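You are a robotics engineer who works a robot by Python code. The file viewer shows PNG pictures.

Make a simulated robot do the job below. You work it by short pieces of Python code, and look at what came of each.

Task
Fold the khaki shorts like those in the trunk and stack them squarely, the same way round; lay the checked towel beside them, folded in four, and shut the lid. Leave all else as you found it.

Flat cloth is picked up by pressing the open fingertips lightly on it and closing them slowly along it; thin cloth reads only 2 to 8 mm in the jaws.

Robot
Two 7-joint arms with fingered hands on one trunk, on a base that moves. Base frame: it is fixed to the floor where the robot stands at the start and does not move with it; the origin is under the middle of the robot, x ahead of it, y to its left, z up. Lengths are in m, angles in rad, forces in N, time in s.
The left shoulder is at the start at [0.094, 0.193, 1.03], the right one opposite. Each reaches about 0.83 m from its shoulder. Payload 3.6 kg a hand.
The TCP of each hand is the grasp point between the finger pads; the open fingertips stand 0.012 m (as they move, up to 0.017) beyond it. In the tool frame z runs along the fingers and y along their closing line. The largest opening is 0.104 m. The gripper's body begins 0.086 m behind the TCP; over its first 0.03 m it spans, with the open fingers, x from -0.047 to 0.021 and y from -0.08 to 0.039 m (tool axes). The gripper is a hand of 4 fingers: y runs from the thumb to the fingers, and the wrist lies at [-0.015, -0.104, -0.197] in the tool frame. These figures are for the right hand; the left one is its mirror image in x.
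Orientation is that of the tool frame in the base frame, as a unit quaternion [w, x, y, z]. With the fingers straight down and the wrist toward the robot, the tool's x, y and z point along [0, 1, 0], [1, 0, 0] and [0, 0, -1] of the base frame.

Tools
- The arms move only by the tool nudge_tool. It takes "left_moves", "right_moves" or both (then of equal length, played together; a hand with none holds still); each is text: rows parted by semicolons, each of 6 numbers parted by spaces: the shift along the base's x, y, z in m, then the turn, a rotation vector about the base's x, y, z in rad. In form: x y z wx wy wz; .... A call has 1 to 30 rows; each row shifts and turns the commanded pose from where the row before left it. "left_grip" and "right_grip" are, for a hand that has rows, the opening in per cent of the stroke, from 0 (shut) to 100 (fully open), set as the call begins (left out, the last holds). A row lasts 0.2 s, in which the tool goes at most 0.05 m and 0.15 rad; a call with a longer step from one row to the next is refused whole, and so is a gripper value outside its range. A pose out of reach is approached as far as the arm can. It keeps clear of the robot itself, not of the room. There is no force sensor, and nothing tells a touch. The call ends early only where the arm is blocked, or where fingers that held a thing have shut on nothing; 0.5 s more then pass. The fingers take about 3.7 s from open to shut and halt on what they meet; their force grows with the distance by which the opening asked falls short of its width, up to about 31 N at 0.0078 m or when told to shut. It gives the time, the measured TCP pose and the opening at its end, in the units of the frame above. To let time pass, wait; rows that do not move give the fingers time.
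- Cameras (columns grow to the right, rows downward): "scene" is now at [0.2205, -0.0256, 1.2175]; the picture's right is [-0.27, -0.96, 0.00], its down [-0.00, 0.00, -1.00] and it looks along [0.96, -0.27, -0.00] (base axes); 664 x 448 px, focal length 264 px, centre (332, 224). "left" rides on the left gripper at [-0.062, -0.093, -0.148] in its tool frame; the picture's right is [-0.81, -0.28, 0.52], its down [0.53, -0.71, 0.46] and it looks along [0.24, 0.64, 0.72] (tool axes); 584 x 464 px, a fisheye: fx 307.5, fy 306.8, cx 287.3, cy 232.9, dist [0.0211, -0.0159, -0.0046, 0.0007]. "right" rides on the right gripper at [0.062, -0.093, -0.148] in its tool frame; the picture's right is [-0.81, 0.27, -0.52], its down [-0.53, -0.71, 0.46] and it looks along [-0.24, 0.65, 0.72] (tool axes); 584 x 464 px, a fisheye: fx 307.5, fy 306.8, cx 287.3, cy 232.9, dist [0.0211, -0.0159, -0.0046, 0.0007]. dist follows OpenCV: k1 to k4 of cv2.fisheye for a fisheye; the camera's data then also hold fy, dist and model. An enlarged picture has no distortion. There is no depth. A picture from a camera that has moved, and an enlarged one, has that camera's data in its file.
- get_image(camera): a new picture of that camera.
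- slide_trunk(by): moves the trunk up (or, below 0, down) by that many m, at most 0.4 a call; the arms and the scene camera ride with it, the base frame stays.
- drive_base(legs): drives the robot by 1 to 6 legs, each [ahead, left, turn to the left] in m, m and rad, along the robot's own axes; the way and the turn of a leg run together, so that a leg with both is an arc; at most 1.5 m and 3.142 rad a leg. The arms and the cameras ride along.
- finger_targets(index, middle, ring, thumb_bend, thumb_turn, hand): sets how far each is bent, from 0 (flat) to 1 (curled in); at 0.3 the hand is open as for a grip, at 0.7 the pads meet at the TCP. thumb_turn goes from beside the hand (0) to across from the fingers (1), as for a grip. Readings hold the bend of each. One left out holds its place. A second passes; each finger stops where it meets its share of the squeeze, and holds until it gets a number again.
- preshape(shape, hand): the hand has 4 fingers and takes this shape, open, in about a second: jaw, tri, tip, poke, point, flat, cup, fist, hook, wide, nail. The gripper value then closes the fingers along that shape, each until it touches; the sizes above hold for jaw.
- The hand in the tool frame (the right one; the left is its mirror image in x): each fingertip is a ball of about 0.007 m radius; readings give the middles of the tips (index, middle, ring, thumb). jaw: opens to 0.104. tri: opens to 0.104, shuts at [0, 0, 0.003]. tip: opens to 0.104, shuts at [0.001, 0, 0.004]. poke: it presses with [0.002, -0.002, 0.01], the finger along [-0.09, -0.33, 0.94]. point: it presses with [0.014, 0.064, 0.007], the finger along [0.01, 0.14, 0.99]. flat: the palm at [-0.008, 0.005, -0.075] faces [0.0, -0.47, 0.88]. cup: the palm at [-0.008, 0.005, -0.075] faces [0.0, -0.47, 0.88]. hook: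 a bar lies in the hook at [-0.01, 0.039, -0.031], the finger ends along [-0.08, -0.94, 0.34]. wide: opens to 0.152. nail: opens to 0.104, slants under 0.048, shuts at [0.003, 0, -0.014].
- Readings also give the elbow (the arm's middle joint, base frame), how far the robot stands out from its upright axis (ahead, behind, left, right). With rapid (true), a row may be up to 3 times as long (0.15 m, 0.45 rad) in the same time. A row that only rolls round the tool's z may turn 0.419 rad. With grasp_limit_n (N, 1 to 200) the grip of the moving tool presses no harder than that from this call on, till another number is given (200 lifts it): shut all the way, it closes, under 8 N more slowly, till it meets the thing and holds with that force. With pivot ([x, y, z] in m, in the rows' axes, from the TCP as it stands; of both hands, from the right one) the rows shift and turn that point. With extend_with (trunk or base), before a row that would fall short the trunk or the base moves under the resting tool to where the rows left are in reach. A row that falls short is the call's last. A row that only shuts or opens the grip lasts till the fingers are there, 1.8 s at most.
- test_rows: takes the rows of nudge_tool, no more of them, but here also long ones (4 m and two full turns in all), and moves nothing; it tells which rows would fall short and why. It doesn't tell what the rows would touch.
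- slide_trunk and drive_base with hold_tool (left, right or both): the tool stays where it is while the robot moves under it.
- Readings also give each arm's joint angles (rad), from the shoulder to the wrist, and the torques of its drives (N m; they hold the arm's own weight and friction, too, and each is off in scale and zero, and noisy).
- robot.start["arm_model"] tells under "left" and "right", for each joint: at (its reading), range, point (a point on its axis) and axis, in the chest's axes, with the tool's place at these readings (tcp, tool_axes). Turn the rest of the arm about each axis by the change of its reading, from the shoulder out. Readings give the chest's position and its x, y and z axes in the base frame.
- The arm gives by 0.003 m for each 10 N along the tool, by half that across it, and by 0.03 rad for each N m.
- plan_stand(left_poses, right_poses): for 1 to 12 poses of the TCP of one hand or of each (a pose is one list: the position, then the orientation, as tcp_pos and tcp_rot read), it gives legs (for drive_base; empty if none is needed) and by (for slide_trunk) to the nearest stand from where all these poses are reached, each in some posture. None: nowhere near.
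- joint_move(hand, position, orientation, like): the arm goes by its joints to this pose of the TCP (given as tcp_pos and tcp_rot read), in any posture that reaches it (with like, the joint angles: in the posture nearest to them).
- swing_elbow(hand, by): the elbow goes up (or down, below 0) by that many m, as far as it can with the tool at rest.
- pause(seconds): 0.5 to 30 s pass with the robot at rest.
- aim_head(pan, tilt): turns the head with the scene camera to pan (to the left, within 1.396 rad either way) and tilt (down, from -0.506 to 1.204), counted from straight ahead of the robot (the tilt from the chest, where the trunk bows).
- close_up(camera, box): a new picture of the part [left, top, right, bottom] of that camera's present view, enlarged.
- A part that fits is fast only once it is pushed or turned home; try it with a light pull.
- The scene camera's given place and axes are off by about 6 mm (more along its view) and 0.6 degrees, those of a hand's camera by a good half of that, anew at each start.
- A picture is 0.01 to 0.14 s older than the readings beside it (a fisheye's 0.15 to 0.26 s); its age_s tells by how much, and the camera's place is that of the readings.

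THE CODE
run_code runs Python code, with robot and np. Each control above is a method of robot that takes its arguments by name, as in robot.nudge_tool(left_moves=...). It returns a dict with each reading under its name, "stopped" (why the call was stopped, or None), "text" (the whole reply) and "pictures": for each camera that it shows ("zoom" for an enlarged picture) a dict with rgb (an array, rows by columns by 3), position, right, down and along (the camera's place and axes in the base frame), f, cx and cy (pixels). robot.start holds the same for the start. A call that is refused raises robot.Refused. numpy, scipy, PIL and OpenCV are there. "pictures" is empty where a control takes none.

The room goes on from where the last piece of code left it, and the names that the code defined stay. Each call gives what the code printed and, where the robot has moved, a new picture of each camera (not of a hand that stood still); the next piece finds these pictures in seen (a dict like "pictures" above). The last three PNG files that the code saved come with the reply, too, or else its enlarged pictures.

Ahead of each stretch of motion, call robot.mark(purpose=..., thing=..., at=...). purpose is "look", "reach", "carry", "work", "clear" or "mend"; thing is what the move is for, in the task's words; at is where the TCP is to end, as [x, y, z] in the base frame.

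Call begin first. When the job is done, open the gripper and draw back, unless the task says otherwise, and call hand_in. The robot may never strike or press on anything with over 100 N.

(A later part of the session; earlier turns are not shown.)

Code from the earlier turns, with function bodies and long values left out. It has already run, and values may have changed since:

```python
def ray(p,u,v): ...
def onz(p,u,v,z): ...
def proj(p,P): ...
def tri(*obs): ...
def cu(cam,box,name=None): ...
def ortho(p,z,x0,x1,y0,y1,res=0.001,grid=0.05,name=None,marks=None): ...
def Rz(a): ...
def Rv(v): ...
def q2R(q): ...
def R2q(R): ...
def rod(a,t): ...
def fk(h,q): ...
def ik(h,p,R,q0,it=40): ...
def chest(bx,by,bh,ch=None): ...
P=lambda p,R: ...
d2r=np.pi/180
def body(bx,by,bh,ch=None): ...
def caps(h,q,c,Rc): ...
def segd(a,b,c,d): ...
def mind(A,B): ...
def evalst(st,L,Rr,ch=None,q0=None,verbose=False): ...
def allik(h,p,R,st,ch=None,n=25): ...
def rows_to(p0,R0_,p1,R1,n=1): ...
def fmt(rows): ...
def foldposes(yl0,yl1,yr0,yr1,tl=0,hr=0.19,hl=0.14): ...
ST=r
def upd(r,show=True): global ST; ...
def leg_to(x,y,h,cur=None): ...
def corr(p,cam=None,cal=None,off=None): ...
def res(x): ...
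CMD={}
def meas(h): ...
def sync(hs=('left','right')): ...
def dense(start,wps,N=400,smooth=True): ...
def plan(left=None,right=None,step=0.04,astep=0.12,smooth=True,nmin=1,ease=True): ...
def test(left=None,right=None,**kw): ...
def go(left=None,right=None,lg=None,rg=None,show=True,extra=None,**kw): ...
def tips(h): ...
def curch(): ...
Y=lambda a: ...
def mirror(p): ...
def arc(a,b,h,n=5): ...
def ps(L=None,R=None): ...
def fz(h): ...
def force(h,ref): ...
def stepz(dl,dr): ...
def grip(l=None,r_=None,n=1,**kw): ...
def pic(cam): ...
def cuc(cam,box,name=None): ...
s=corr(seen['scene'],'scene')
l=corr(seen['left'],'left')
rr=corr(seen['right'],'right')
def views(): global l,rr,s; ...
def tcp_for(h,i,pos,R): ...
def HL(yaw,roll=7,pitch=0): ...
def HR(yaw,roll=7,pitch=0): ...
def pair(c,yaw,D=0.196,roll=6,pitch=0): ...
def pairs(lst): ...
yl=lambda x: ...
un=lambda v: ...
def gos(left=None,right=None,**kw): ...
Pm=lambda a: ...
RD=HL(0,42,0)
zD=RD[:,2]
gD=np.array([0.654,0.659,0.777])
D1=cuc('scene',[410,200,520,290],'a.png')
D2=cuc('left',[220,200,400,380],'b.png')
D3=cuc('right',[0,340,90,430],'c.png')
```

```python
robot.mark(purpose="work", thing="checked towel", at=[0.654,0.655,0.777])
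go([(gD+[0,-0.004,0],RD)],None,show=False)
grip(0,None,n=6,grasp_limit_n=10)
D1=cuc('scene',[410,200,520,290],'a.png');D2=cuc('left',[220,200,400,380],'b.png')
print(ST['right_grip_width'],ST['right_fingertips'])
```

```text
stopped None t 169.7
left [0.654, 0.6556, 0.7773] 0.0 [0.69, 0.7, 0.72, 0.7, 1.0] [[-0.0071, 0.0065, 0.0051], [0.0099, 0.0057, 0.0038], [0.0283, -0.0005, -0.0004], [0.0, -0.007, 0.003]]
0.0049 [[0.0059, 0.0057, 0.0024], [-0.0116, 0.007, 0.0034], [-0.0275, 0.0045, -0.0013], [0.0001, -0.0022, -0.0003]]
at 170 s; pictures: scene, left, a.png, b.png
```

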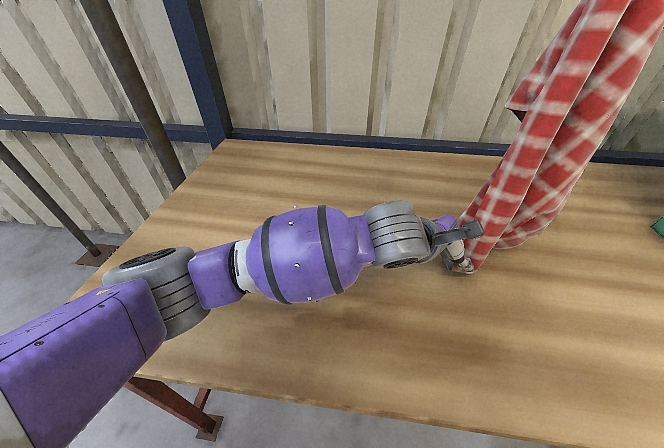

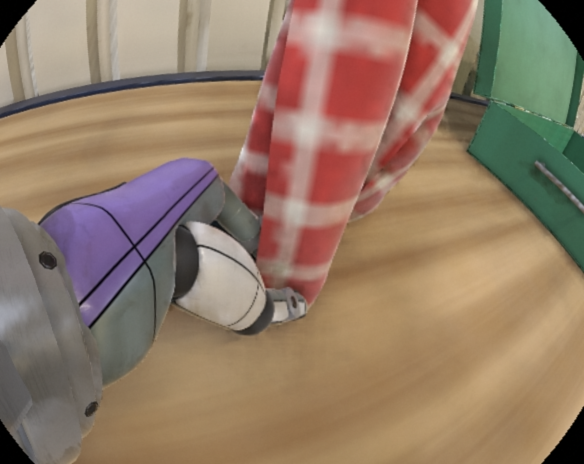

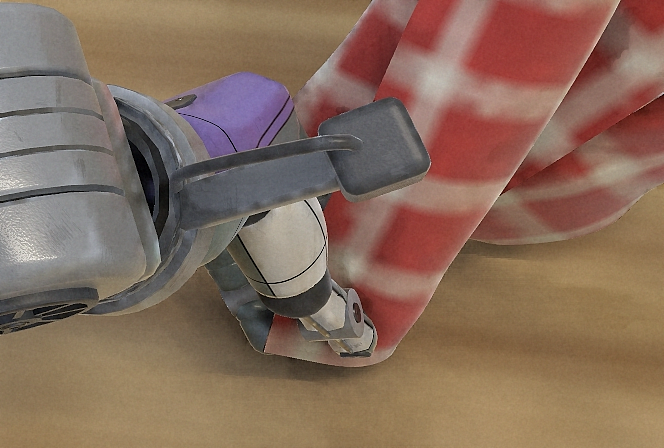

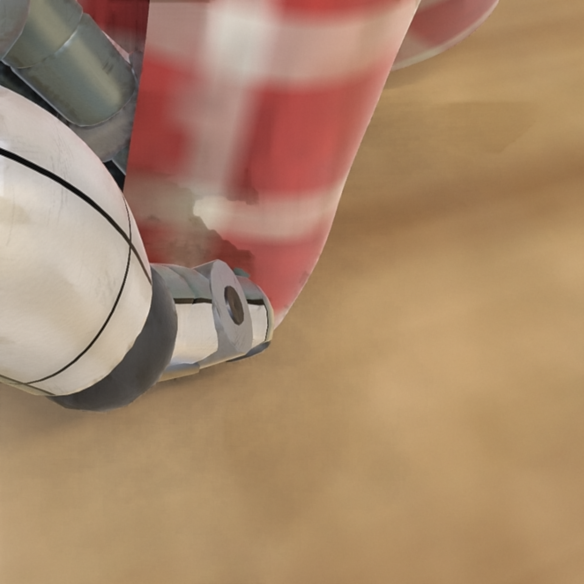

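```python
robot.mark(purpose="work", thing="checked towel", at=[0.74,1.0,1.13])
wl=[([0.675,0.78,0.86],HL(0,25,-5)),([0.72,0.94,1.01],HL(0,2,-12)),([0.74,1.0,1.13],HL(0,-12,-18))]
wr=[([0.73,0.595,1.245],None),([0.76,0.545,1.19],Pm(-22)@Y(45)),([0.78,0.527,1.13],Pm(-18)@Y(45))]
pl=plan(wl,wr,step=0.025);print(np.linalg.norm(pl['left'][1]-pl['right'][1],axis=1).round(3))
gos(wl,wr,step=0.025)
print(ST['right_fingertips'],ST['left_fingertips'])
robot.mark(purpose="look", thing="checked towel", at=[0.74,1.0,1.13])
upd(robot.aim_head(pan=-0.02,tilt=0.45),False);
```

```text
[0.498 0.492 0.48  0.467 0.456 0.445 0.436 0.428 0.423 0.419 0.417 0.417
 0.419 0.422 0.427 0.432 0.436 0.442 0.449 0.457 0.466 0.473 0.475]
stopped None t 174.9 base [0.1029, 0.7754, 0.093] chest [0.1792, 0.7839, 1.0445]
left [0.7403, 1.0011, 1.1301] [0.037, 0.683, 0.706, 0.184] w 0.0 q [2.499, 0.6, -1.168, 1.524, 0.963, -1.592, 0.642] el [0.42, 1.154, 1.123]
right [0.7802, 0.5267, 1.13] [0.143, 0.379, 0.913, 0.058] w 0.0049 q [2.466, 0.834, -1.014, 1.103, 1.559, -1.449, -0.463] el [0.447, 0.399, 1.107]
left err [0.0003 0.0011 0.0001] tq [16.46, -0.13, 5.85, -0.73, -0.88, 0.63, 0.17]
right err [ 0.0002 -0.0003  0.    ] tq [14.47, -1.79, 4.15, 1.98, 0.14, 0.95, 0.26]
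[[0.0059, 0.0057, 0.0024], [-0.0116, 0.007, 0.0034], [-0.0275, 0.0045, -0.0013], [0.0014, -0.0026, -0.0008]] [[-0.0071, 0.0065, 0.0051], [0.0099, 0.0057, 0.0038], [0.0283, -0.0005, -0.0004], [0.0, -0.007, 0.003]]
at 176 s; pictures: scene, right, left
```

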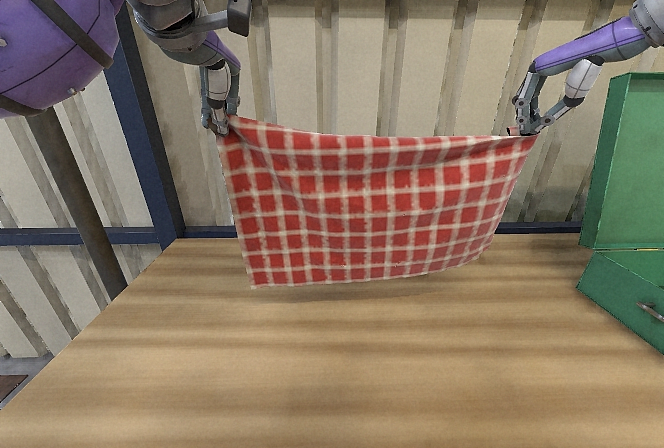

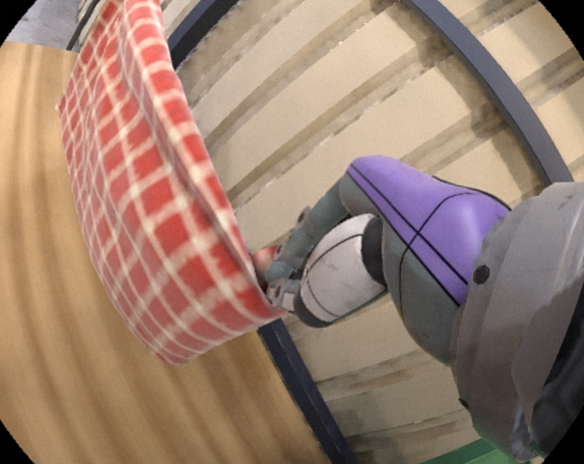

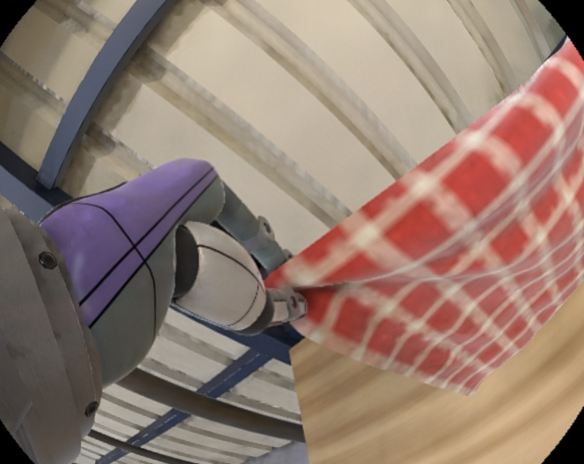

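```python
views()
G1=cuc('scene',[190,90,560,300],'a.png');G2=cuc('scene',[460,90,570,190],'b.png');G3=cuc('scene',[190,90,300,190],'c.png')
print('C',tri((s,252,289),(l,471,396),(rr,56,105)))
print('B',tri((s,478,259),(rr,176,365)))
```

```text
C (array([0.7294, 0.9951, 0.826 ]), [0.0022, 0.0002, 0.0021])
B (array([0.8638, 0.5065, 0.8366]), [0.0027, 0.0027])
at 176 s; pictures: a.png, b.png, c.png
```

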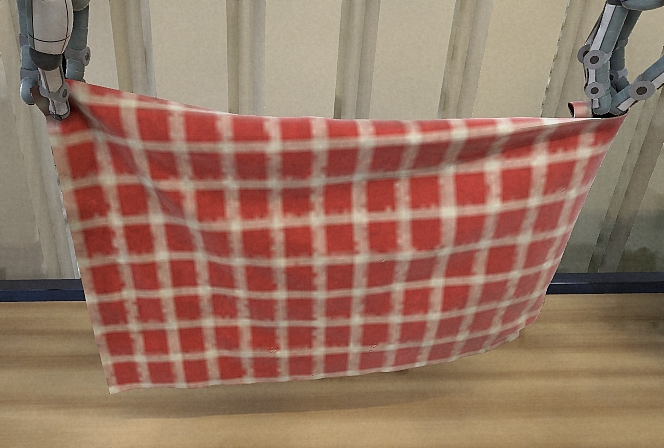

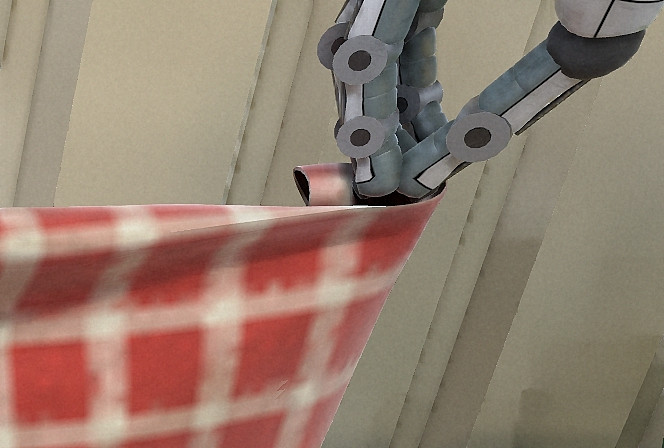

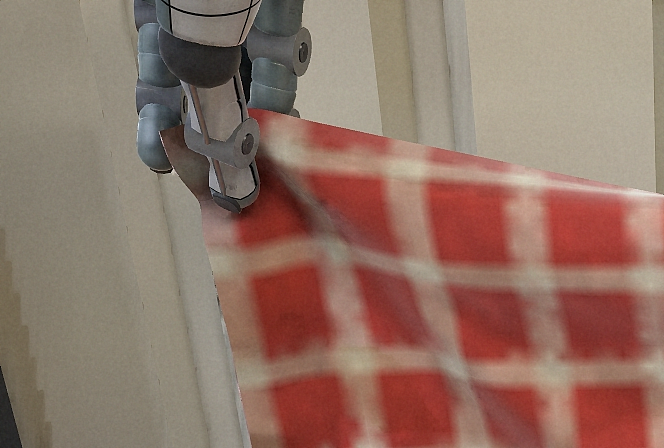

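```python
def tp(x,z,D=0.495,psi=5,yc=None):
    y=0.765+(x-0.84)*np.tan(psi*d2r) if yc is None else yc
    v=np.array([-np.sin(psi*d2r),np.cos(psi*d2r),0]);c=np.array([x,y,z]);return c+v*D/2,c-v*D/2
seq=[(0.83,1.10,0.485,-26,5),(0.86,1.05,0.492,-30,-30),(0.80,0.985,0.495,-26,-38),(0.68,0.89,0.495,-20,-38),(0.545,0.815,0.495,-12,-38)]
wl=[(tp(x,z,D)[0],HL(3,-10,p)) for x,z,D,p,y in seq];wr=[(tp(x,z,D)[1],Pm(p)@Y(y)) for x,z,D,p,y in seq]
robot.mark(purpose="work", thing="checked towel", at=[float(x) for x in wl[-1][0]])
gos(wl,wr,step=0.022,astep=0.11)
upd(robot.aim_head(pan=-0.02,tilt=0.75),False);
```

```text
Traceback (most recent call last):
  File "code98", line 8, in <module>
    gos(wl,wr,step=0.022,astep=0.11)
    ~~~^^^^^^^^^^^^^^^^^^^^^^^^^^^^^
  File "code75", line 8, in gos
    if 'every row' not in t: raise RuntimeError('NOT RUN %d %s'%(n,t))
                             ^^^^^^^^^^^^^^^^^^^^^^^^^^^^^^^^^^^^^^^^^
RuntimeError: NOT RUN 32 left hand would fall short: row 25, 26, 27 (row 25: joint 4 at its end (1 is at the shoulder); short by 0.01 m and 0.0 rad; the last pose is in reach with the trunk moved by 0.1 m; with extend_with the robot looks for a place from which the rows are in reach)
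right hand would fall short: row 27 (row 27: joint 4 at its end (1 is at the shoulder); short by 0.013 m and 0.0 rad; the last pose is in reach with the trunk moved by 0.05 m; with extend_with the robot looks for a place from which the rows are in reach)
left fingertips at the last pose, as now bent (base frame): [[0.531, 0.982, 0.811], [0.528, 0.997, 0.814], [0.52, 1.014, 0.82], [0.517, 0.987, 0.811]]
right fingertips at the last pose, as now bent (base frame): [[0.576, 0.493, 0.814], [0.566, 0.479, 0.812], [0.554, 0.469, 0.812], [0.566, 0.494, 0.815]]
at 176 s; pictures: scene
```

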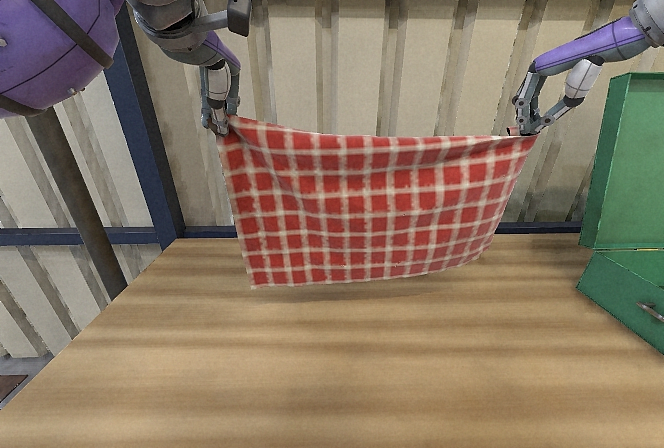

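```python
seq=[(0.83,1.10,0.485,-26,5),(0.865,1.05,0.492,-30,-30),(0.805,0.985,0.495,-24,-38),(0.685,0.89,0.495,-10,-38),(0.555,0.815,0.495,5,-38)]
wl=[(tp(x,z,D)[0],HL(3,-6,p)) for x,z,D,p,y in seq];wr=[(tp(x,z,D)[1],Pm(p)@Y(y)) for x,z,D,p,y in seq]
robot.mark(purpose="work", thing="checked towel", at=[float(x) for x in wl[-1][0]])
gos(wl,wr,step=0.024,astep=0.12)
upd(robot.aim_head(pan=-0.02,tilt=0.75),False);
```

```text
stopped None t 182.5 base [0.1029, 0.7754, 0.093] chest [0.1791, 0.7838, 1.0442]
left [0.5337, 0.9874, 0.8154] [-0.064, 0.688, 0.723, 0.004] w 0.0 q [1.939, 1.023, -1.325, 2.416, 0.923, -1.62, 1.25] el [0.337, 1.244, 0.99]
right [0.5768, 0.4932, 0.8158] [-0.02, 0.898, 0.438, -0.037] w 0.0049 q [1.859, 1.328, -1.241, 2.321, 0.937, -1.742, 1.649] el [0.338, 0.307, 1.007]
left err [0.0003 0.0008 0.0004] tq [11.21, 1.51, 5.52, 0.21, -0.65, 0.01, 0.18]
right err [ 0.0002 -0.0003  0.0008] tq [8.04, 3.33, 5.3, 0.88, -0.39, -0.29, 0.14]
at 184 s; pictures: scene, right, left
```

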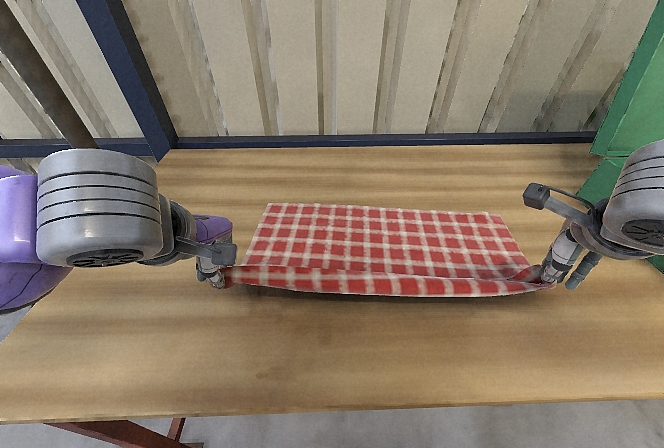

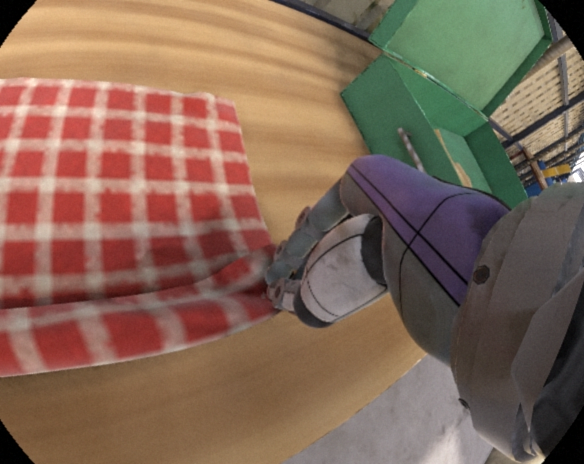

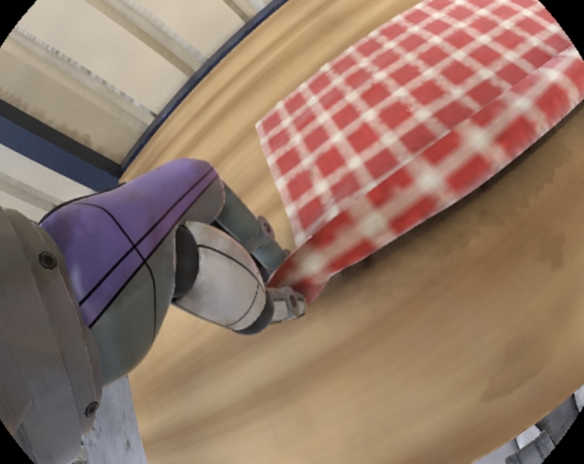

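```python
views()
print('C',tri((s,268,203),(l,257,124)),onz(l,257,124,0.742));print('B',tri((s,499,216),(rr,235,103)),onz(rr,235,103,0.742))
G1=cuc('scene',[180,180,600,320],'c.png')
ortho(l,0.742,0.48,0.95,0.6,1.1,res=0.0007,name='a.png');ortho(rr,0.742,0.48,0.95,0.4,0.9,res=0.0007,name='b.png');
```

```text
C (array([0.8038, 0.9956, 0.7434]), [0.001, 0.001]) [0.80489771 0.99516384 0.742     ]
B (array([0.8166, 0.4415, 0.7317]), [0.0005, 0.0005]) [0.805811   0.44829648 0.742     ]
at 184 s; pictures: c.png, a.png, b.png
```

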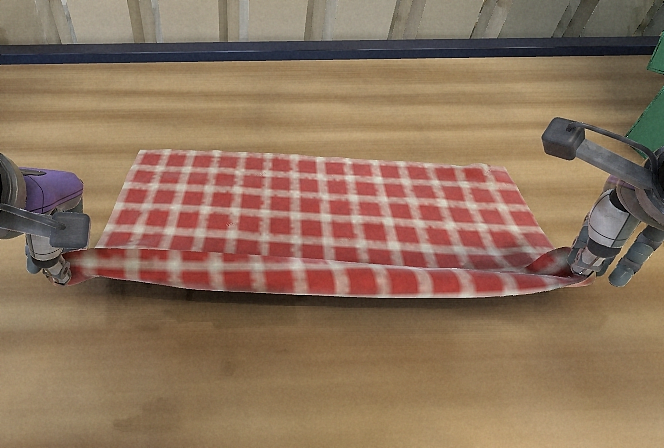

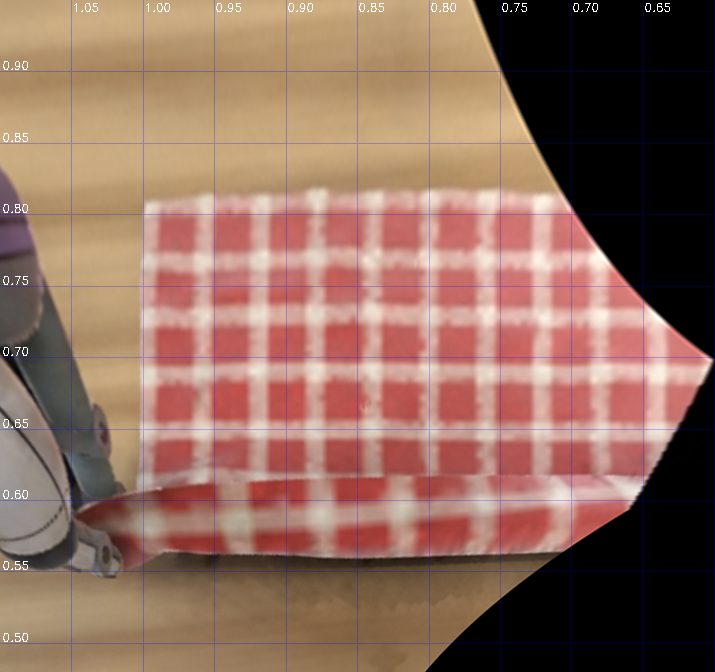

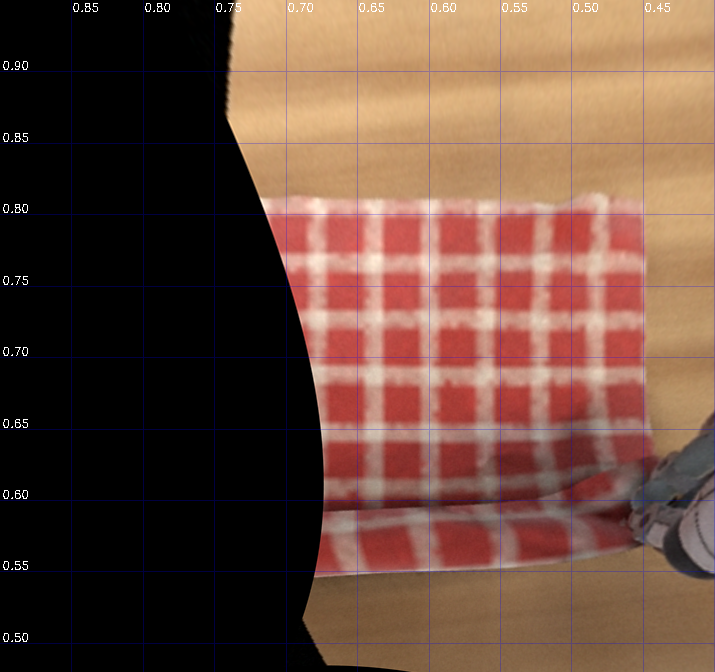

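```python
def tq(x,z,yl,yr,dx=0): return np.array([x-dx,yl,z]),np.array([x+dx,yr,z])
seq=[(tq(0.60,0.865,0.983,0.488,0.012),5,-40),(tq(0.665,0.875,0.98,0.486,0.004),8,-42),(tq(0.745,0.825,0.979,0.485),14,-45),(tq(0.772,0.795,0.978,0.485),17,-45)]
wl=[(a[0],HL(0,-6,p)) for a,p,y in seq];wr=[(a[1],Pm(p*0.5)@Y(y)) for a,p,y in seq]
robot.mark(purpose="work", thing="checked towel", at=[0.787,0.978,0.765])
gos(wl,wr,step=0.02)
G1=cuc('scene',[200,150,580,300],'c.png')
```

```text
stopped None t 187.6 base [0.1029, 0.7754, 0.093] chest [0.1792, 0.7837, 1.044]
left [0.7724, 0.9791, 0.7956] [-0.141, 0.704, 0.693, -0.069] w 0.0 q [2.053, 0.375, -1.314, 1.012, 1.098, -1.403, 0.48] el [0.467, 1.092, 0.995]
right [0.7727, 0.4844, 0.7956] [-0.028, 0.921, 0.382, -0.068] w 0.0049 q [1.976, 0.799, -1.286, 1.332, 0.836, -1.621, 1.307] el [0.463, 0.411, 0.986]
left err [0.0004 0.0011 0.0006] tq [19.37, 1.19, 4.72, 1.25, -0.51, 0.43, 0.12]
right err [ 0.0007 -0.0006  0.0006] tq [14.99, 2.03, 5.31, 1.83, -0.53, -0.03, 0.26]
at 188 s; pictures: scene, right, left, c.png
```

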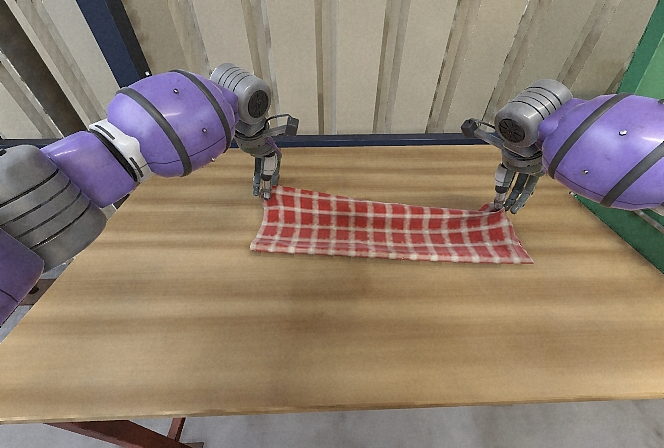

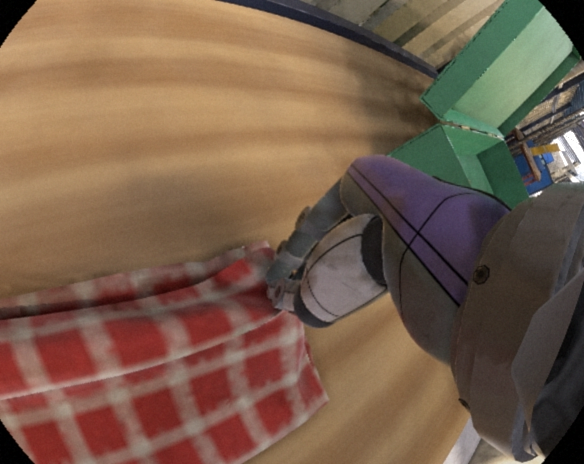

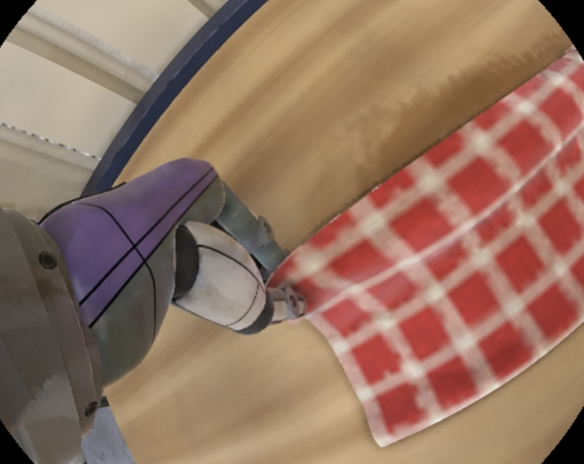

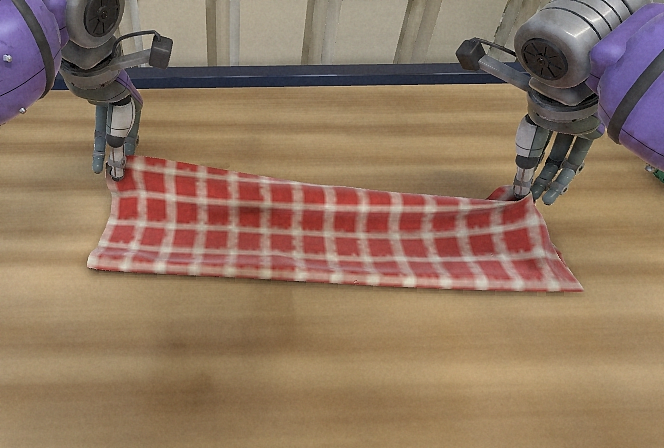

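```python
views()
print('fold L',tri((s,251,249),(l,383,447)),'fold R',tri((s,533,263),(rr,328,400)))
print('B',onz(rr,266,241,0.742), 'edge',onz(rr,130,270,0.742))
g1=cuc('right',[130,200,350,420],'a.png');g2=cuc('left',[240,150,480,390],'b.png')
print('lip mid', tri((G1,365,188),(l,560,60)))
```

```text
fold L (array([0.6499, 0.9914, 0.7502]), [0.0017, 0.0017]) fold R (array([0.6669, 0.4361, 0.7408]), [0.0, 0.0])
B [0.81437562 0.44792475 0.742     ] edge [0.81079784 0.56063986 0.742     ]
lip mid (array([0.8205, 0.6659, 0.7295]), [0.0194, 0.0194])
at 188 s; pictures: a.png, b.png
```

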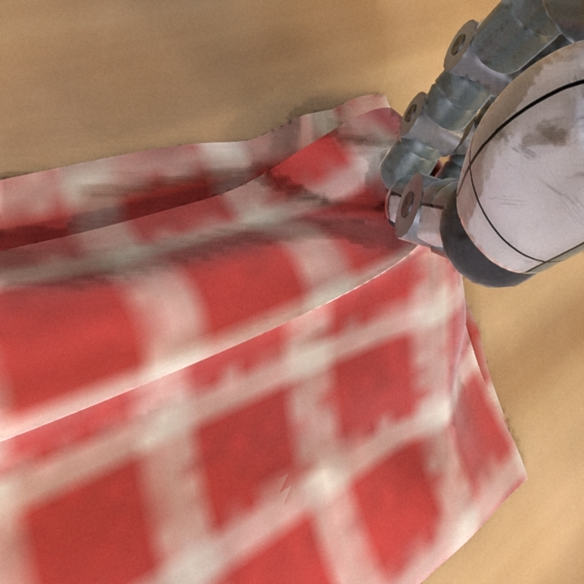

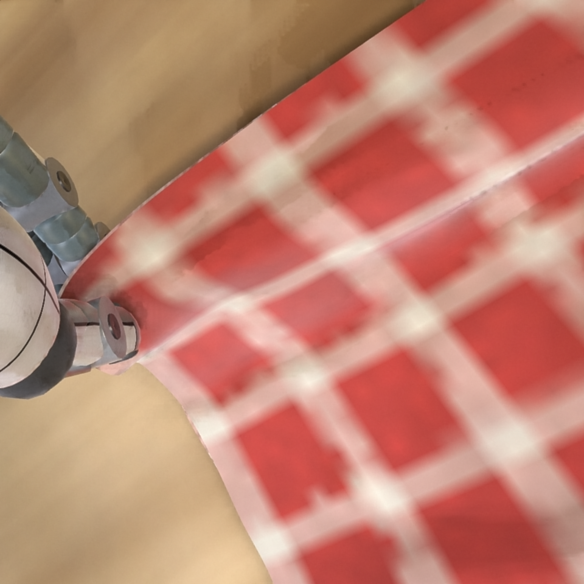

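```python
seq=[(tq(0.792,0.786,0.978,0.484),19,-45),(tq(0.783,0.764,0.977,0.484),20,-45)]
wl=[(a[0],HL(0,-6,p)) for a,p,y in seq];wr=[(a[1],Pm(p*0.5)@Y(y)) for a,p,y in seq]
gos(wl,wr,step=0.009,show=False)
robot.mark(purpose="clear", thing="checked towel", at=[0.783,0.977,0.764])
grip(30,30,n=1)
G1=cuc('scene',[200,150,580,300],'c.png')
```

```text
stopped None t 190.4
left [0.7835, 0.9782, 0.7645] 0.0317 [0.58, 0.58, 0.58, 0.57, 1.0] [[-0.0064, 0.0223, 0.0037], [0.0107, 0.0219, 0.0042], [0.0265, 0.0227, -0.0004], [-0.0005, -0.0244, 0.0018]]
right [0.7834, 0.4832, 0.7649] 0.0315 [0.58, 0.58, 0.58, 0.58, 1.0] [[0.0063, 0.0224, 0.0044], [-0.0111, 0.0229, 0.0045], [-0.0281, 0.0236, 0.0004], [-0.0006, -0.0239, 0.0035]]
at 190 s; pictures: scene, right, left, c.png
```

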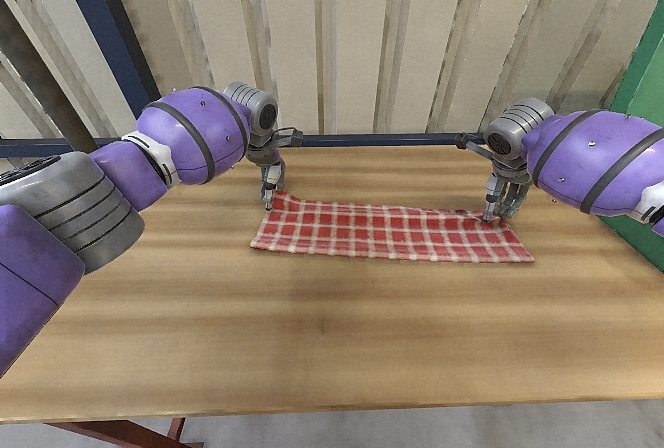

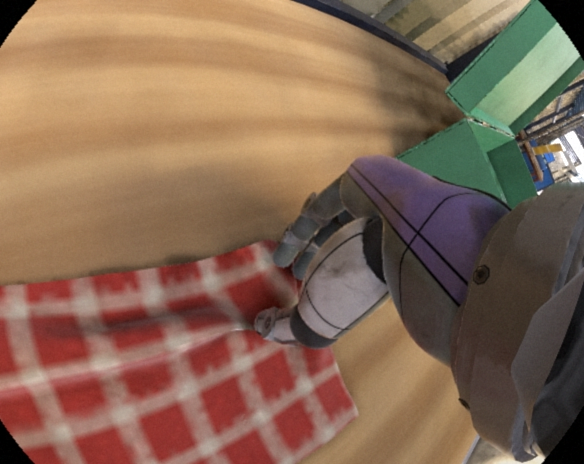

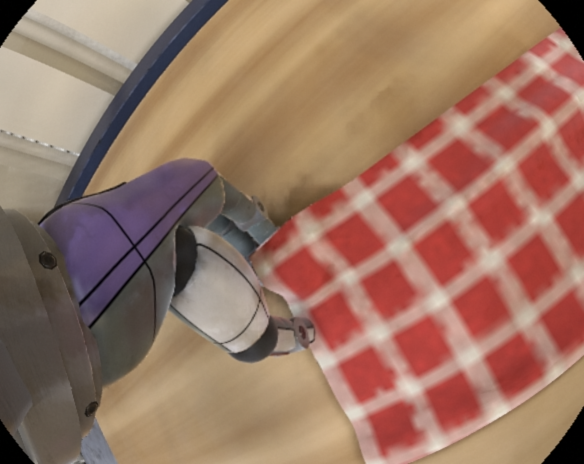

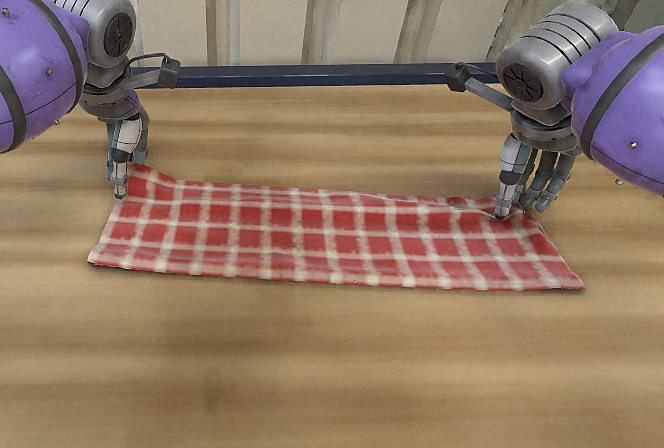

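```python
def pr2(c,yaw,D=0.113,roll=9,out=16,pitch=0):
    v=np.array([-np.sin(yaw*d2r),np.cos(yaw*d2r),0]);c=np.array(c,float);B=Rz(yaw*d2r)@Rv([0,pitch*d2r,0])
    return (c+v*D/2,B@HL(-out,roll,0)),(c-v*D/2,B@HR(out,roll,0))
seqp=[pr2([0.735,0.718,0.86],90),pr2([0.735,0.718,0.755],90),pr2([0.735,0.70,0.95],85,pitch=-8),pr2([0.70,0.70,1.15],60,pitch=-20)]
Q0={'left':np.array([2.1,0.0,-1.5,1.6,0.9,-1.3,0.7]),'right':np.array([2.0,0.7,-1.3,1.3,1.8,-1.2,-0.5])}
for stn in [(0.19,0.39,0.75),(0.19,0.45,0.6),(0.19,0.33,0.85),(0.2,0.5,0.5),(0.17,0.39,0.7)]:
    print(stn,evalst(stn,[x[0] for x in seqp],[x[1] for x in seqp],q0=Q0))
print(evalst((0.19,0.42,0.68),[x[0] for x in seqp],[x[1] for x in seqp],q0=Q0,verbose=True))
```

```text
(0.19, 0.39, 0.75) (np.float64(0.0002), np.float64(0.021), np.float64(0.053))
(0.19, 0.45, 0.6) (np.float64(0.0002), np.float64(0.021), np.float64(0.036))
(0.19, 0.33, 0.85) (np.float64(0.0002), np.float64(0.021), np.float64(0.074))
(0.2, 0.5, 0.5) (np.float64(0.0001), np.float64(0.021), np.float64(0.015))
(0.17, 0.39, 0.7) (np.float64(0.0002), np.float64(0.016), np.float64(0.063))
0 [np.float64(0.0), np.float64(0.0001)] 0.021 0.123 [array([ 2.21,  0.07, -1.51,  1.58,  0.94, -1.82,  2.06]), array([ 2.11,  0.52, -1.25,  0.88,  1.9 , -1.39, -0.8 ])]
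1 [np.float64(0.0), np.float64(0.0001)] 0.021 0.172 [array([ 2.05,  0.07, -1.65,  1.54,  0.79, -1.69,  2.14]), array([ 1.94,  0.5 , -1.26,  0.82,  1.89, -1.25, -0.93])]
2 [np.float64(0.0), np.float64(0.0)] 0.021 0.057 [array([ 2.6 ,  0.01, -1.69,  1.57,  1.22, -1.72,  2.04]), array([ 2.19,  0.7 , -1.17,  1.12,  1.95, -1.36, -0.63])]
3 [np.float64(0.0), np.float64(0.0)] 0.021 0.045 [array([ 2.69,  0.2 , -1.24,  1.6 ,  1.07, -1.79,  1.33]), array([ 2.54,  0.85, -1.15,  1.5 ,  1.74, -1.27,  0.11])]
(np.float64(0.0001), np.float64(0.021), np.float64(0.045))
at 190 s; pictures: none, as the robot has not moved
```

```python
robot.mark(purpose="clear", thing="checked towel", at=[0.80,0.97,0.88])
wl=[([0.806,0.992,0.772],HL(0,-3,12)),([0.815,1.0,0.82],HL(0,0,2)),([0.78,0.93,0.89],HL(12,4,-3))]
wr=[([0.803,0.462,0.768],Pm(6)@Y(-42)),([0.812,0.455,0.82],Pm(0)@Y(-30)),([0.80,0.52,0.89],HR(5,4,-3))]
gos(wl,wr,step=0.025,show=False)
G1=cuc('scene',[200,150,580,300],'c.png')
```

```text
at 193 s; pictures: scene, right, left, c.png
```

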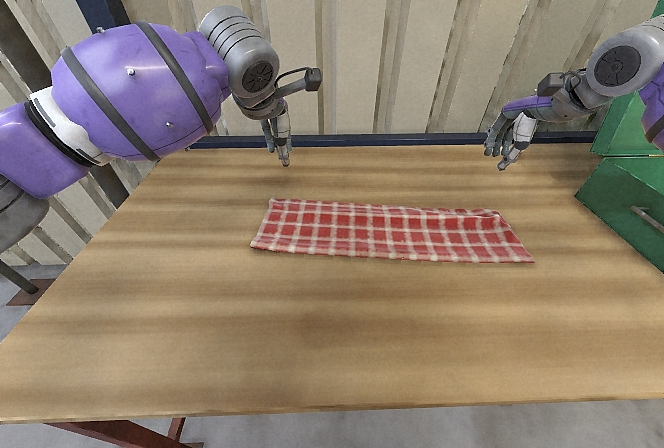

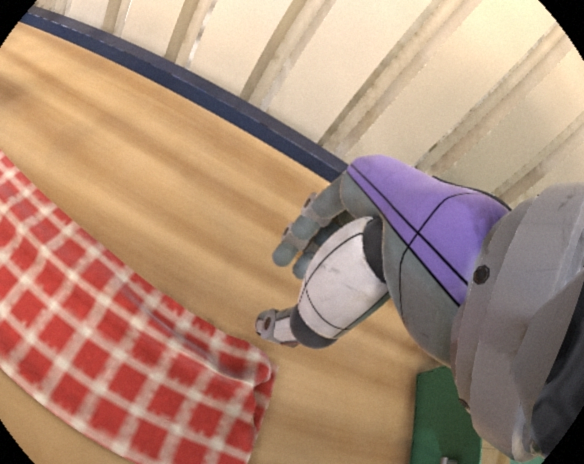

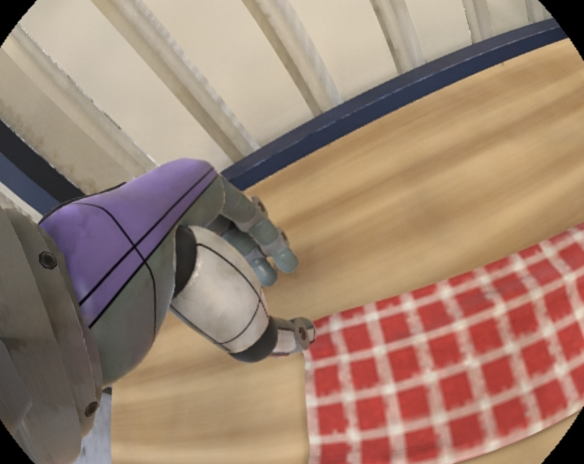

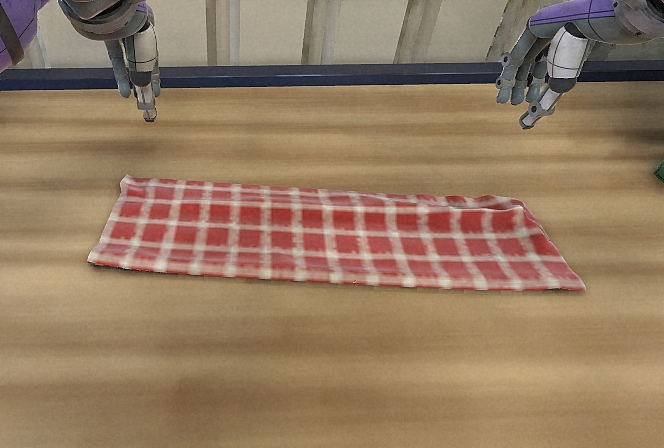

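```python
views()
zl=cuc('left',[270,200,584,464]);zr=cuc('right',[0,140,310,464])
ortho(zl,0.745,0.6,0.88,0.6,1.05,res=0.0006,grid=0.02,name='a.png');ortho(zr,0.745,0.6,0.88,0.4,0.85,res=0.0006,grid=0.02,name='b.png');ortho(G1,0.745,0.6,0.88,0.4,1.05,res=0.0007,grid=0.05,name='c.png');
```

```text
at 193 s; pictures: a.png, b.png, c.png
```

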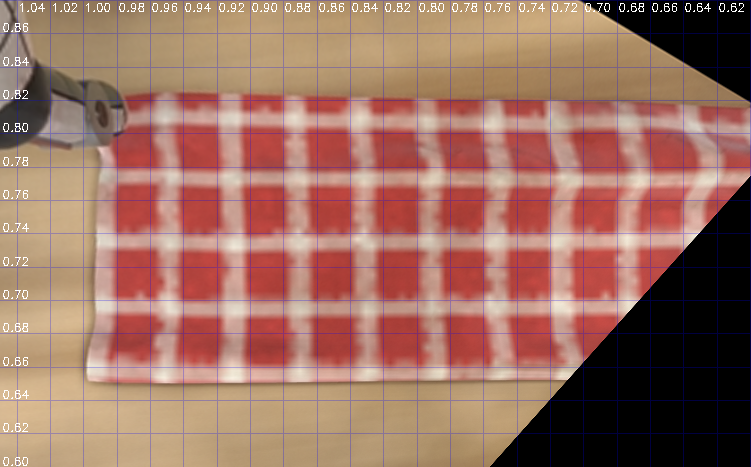

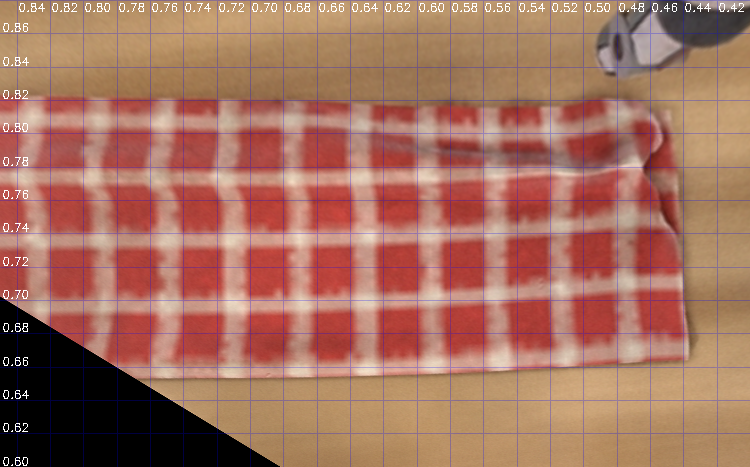

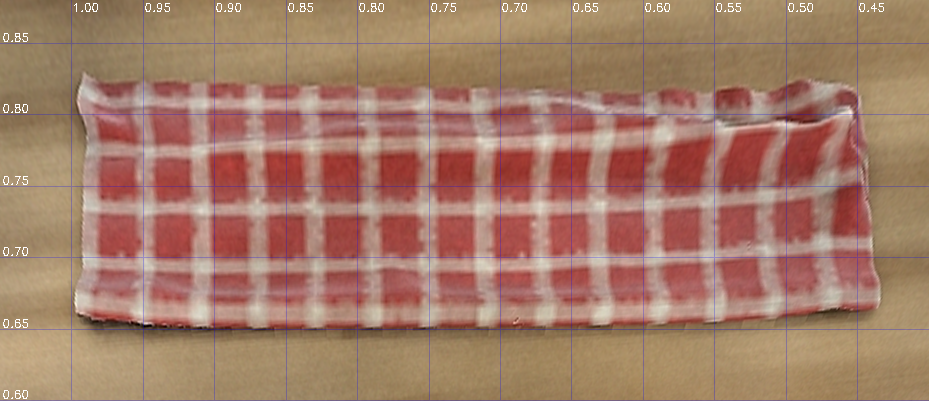

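```python
def to_cur(pose,newb):
    x0,y0,h0=ST['robot x, y, heading'];p,R=pose
    Rr=Rz(h0-newb[2]);return (Rr@(np.array(p)-[newb[0],newb[1],0])+[x0,y0,0],Rr@R)
nb=(0.19,0.40,0.73)
pl_,pr_=pr2([0.7325,0.718,0.85],90,D=0.125)
a,b=to_cur(pl_,nb),to_cur(pr_,nb);print(a[0],b[0])
robot.mark(purpose="reach", thing="checked towel", at=[0.677,0.718,0.753])
gos([a],[b],lg=50,rg=50,step=0.035,show=False)
r=upd(robot.drive_base(legs=[leg_to(*nb)]));sync()
```

```text
[0.67790629 0.74553752 0.85      ] [0.77839176 0.67118921 0.85      ]
stopped None t 199.2 base [0.185, 0.4064, 0.735] chest [0.2453, 0.4568, 1.0434]
left [0.6665, 0.727, 0.8509] [0.078, 0.134, 0.988, -0.011] w 0.0509 q [2.154, 0.065, -1.477, 1.562, 0.866, -1.813, 1.995] el [0.365, 0.815, 1.019]
right [0.7918, 0.7269, 0.8508] [-0.078, -0.143, 0.987, -0.01] w 0.0509 q [2.044, 0.513, -1.091, 0.826, 1.773, -1.436, -0.812] el [0.684, 0.419, 0.999]
at 199 s; pictures: scene, right, left
```

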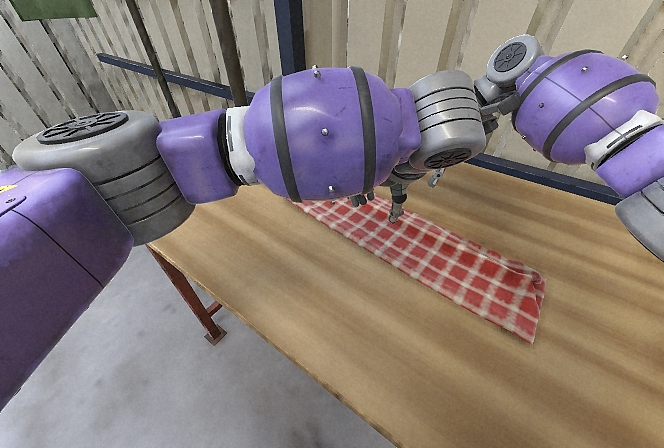

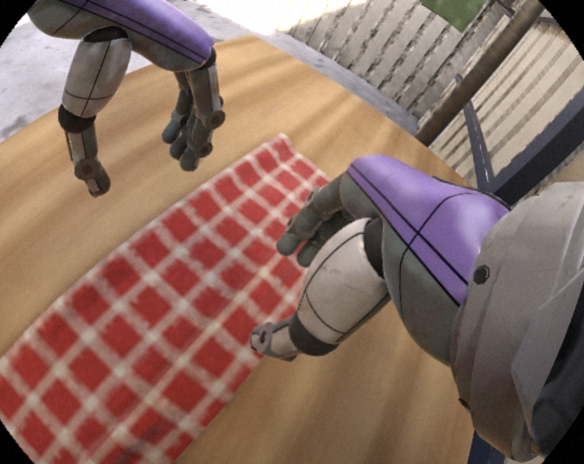

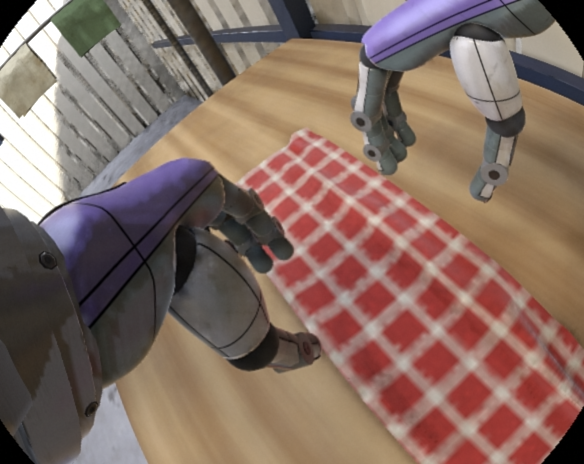

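```python
views()
a,b=pr2([0.7325,0.718,0.762],90,D=0.111,roll=8,out=17,pitch=-2.5)
tl_=np.array(ST['left_fingertips']);tr_=np.array(ST['right_fingertips'])
mk2=np.vstack([a[0]+tl_@a[1].T,b[0]+tr_@b[1].T]);print(mk2.round(4))
ortho(l,0.745,0.6,0.88,0.55,1.05,res=0.0007,grid=0.02,name='a.png',marks=mk2);ortho(rr,0.745,0.6,0.88,0.55,1.05,res=0.0007,grid=0.02,name='b.png',marks=mk2)
test([a],[b])
```

```text
[[0.6927 0.7475 0.7599]
 [0.6769 0.7534 0.7578]
 [0.6613 0.7577 0.7595]
 [0.6679 0.686  0.7576]
 [0.7721 0.7477 0.7603]
 [0.7883 0.7531 0.7578]
 [0.8046 0.758  0.7597]
 [0.7974 0.6851 0.7583]]
3 rows: every row is in reach
left fingertips at the last pose, as now bent (base frame): [[0.693, 0.748, 0.76], [0.677, 0.753, 0.758], [0.661, 0.758, 0.76], [0.667, 0.686, 0.758]]
right fingertips at the last pose, as now bent (base frame): [[0.772, 0.748, 0.76], [0.788, 0.753, 0.758], [0.805, 0.758, 0.76], [0.797, 0.686, 0.758]]
at 199 s; pictures: scene, a.png, b.png
```

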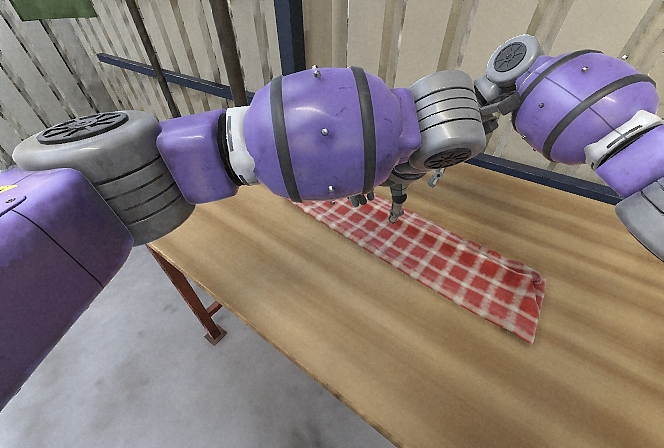

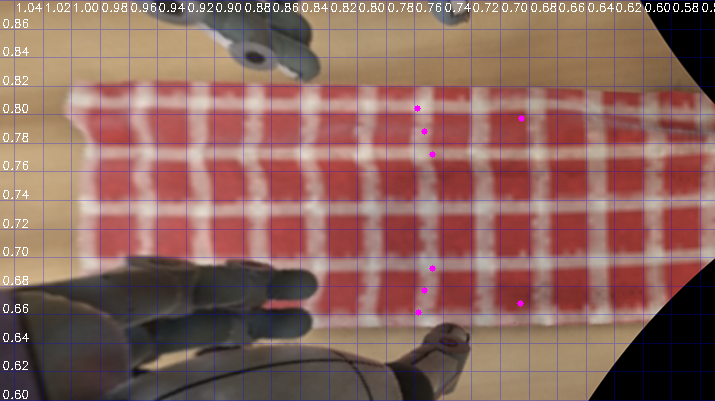

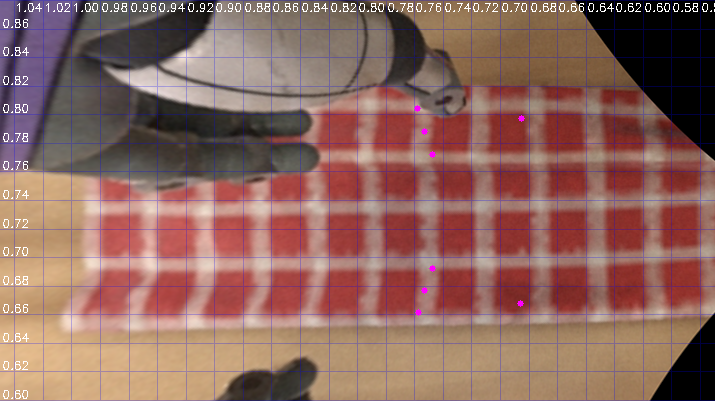

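```python
go([a],[b],step=0.022,show=False)
TQ={h:fz(h)[1] for h in CMD}
stepz(-0.0103,-0.0103)
robot.mark(purpose="work", thing="checked towel", at=[0.677,0.718,0.752])
grip(0,0,n=10,grasp_limit_n=12)
z=cuc('left',[200,100,500,400],'a.png');z=cuc('right',[60,100,360,400],'b.png')
```

```text
left cmd 0.7517 meas 0.7538 F [-1.  -0.4  6.7] tips [0.7517 0.7495 0.7512 0.7495] [0.5, 0.5, 0.5, 0.5, 1.0] 0.0509
right cmd 0.7517 meas 0.7544 F [ 0.6 -0.8  3.7] tips [0.7525 0.7502 0.7522 0.7508] [0.5, 0.5, 0.5, 0.51, 1.0] 0.0513
stopped None t 206.0
left [0.6767, 0.7183, 0.7544] 0.0 [0.7, 0.71, 0.72, 0.69, 1.0] [[-0.0076, 0.0051, 0.0056], [0.0111, 0.0041, 0.0039], [0.0273, 0.0006, -0.0004], [-0.0013, -0.01, 0.0035]]
right [0.7875, 0.7189, 0.7563] 0.0 [0.68, 0.7, 0.71, 0.7, 1.0] [[0.0091, 0.0027, 0.0037], [-0.0113, 0.005, 0.0048], [-0.0286, 0.0012, 0.0008], [0.0005, -0.0114, 0.0037]]
at 206 s; pictures: scene, right, left, a.png, b.png
```

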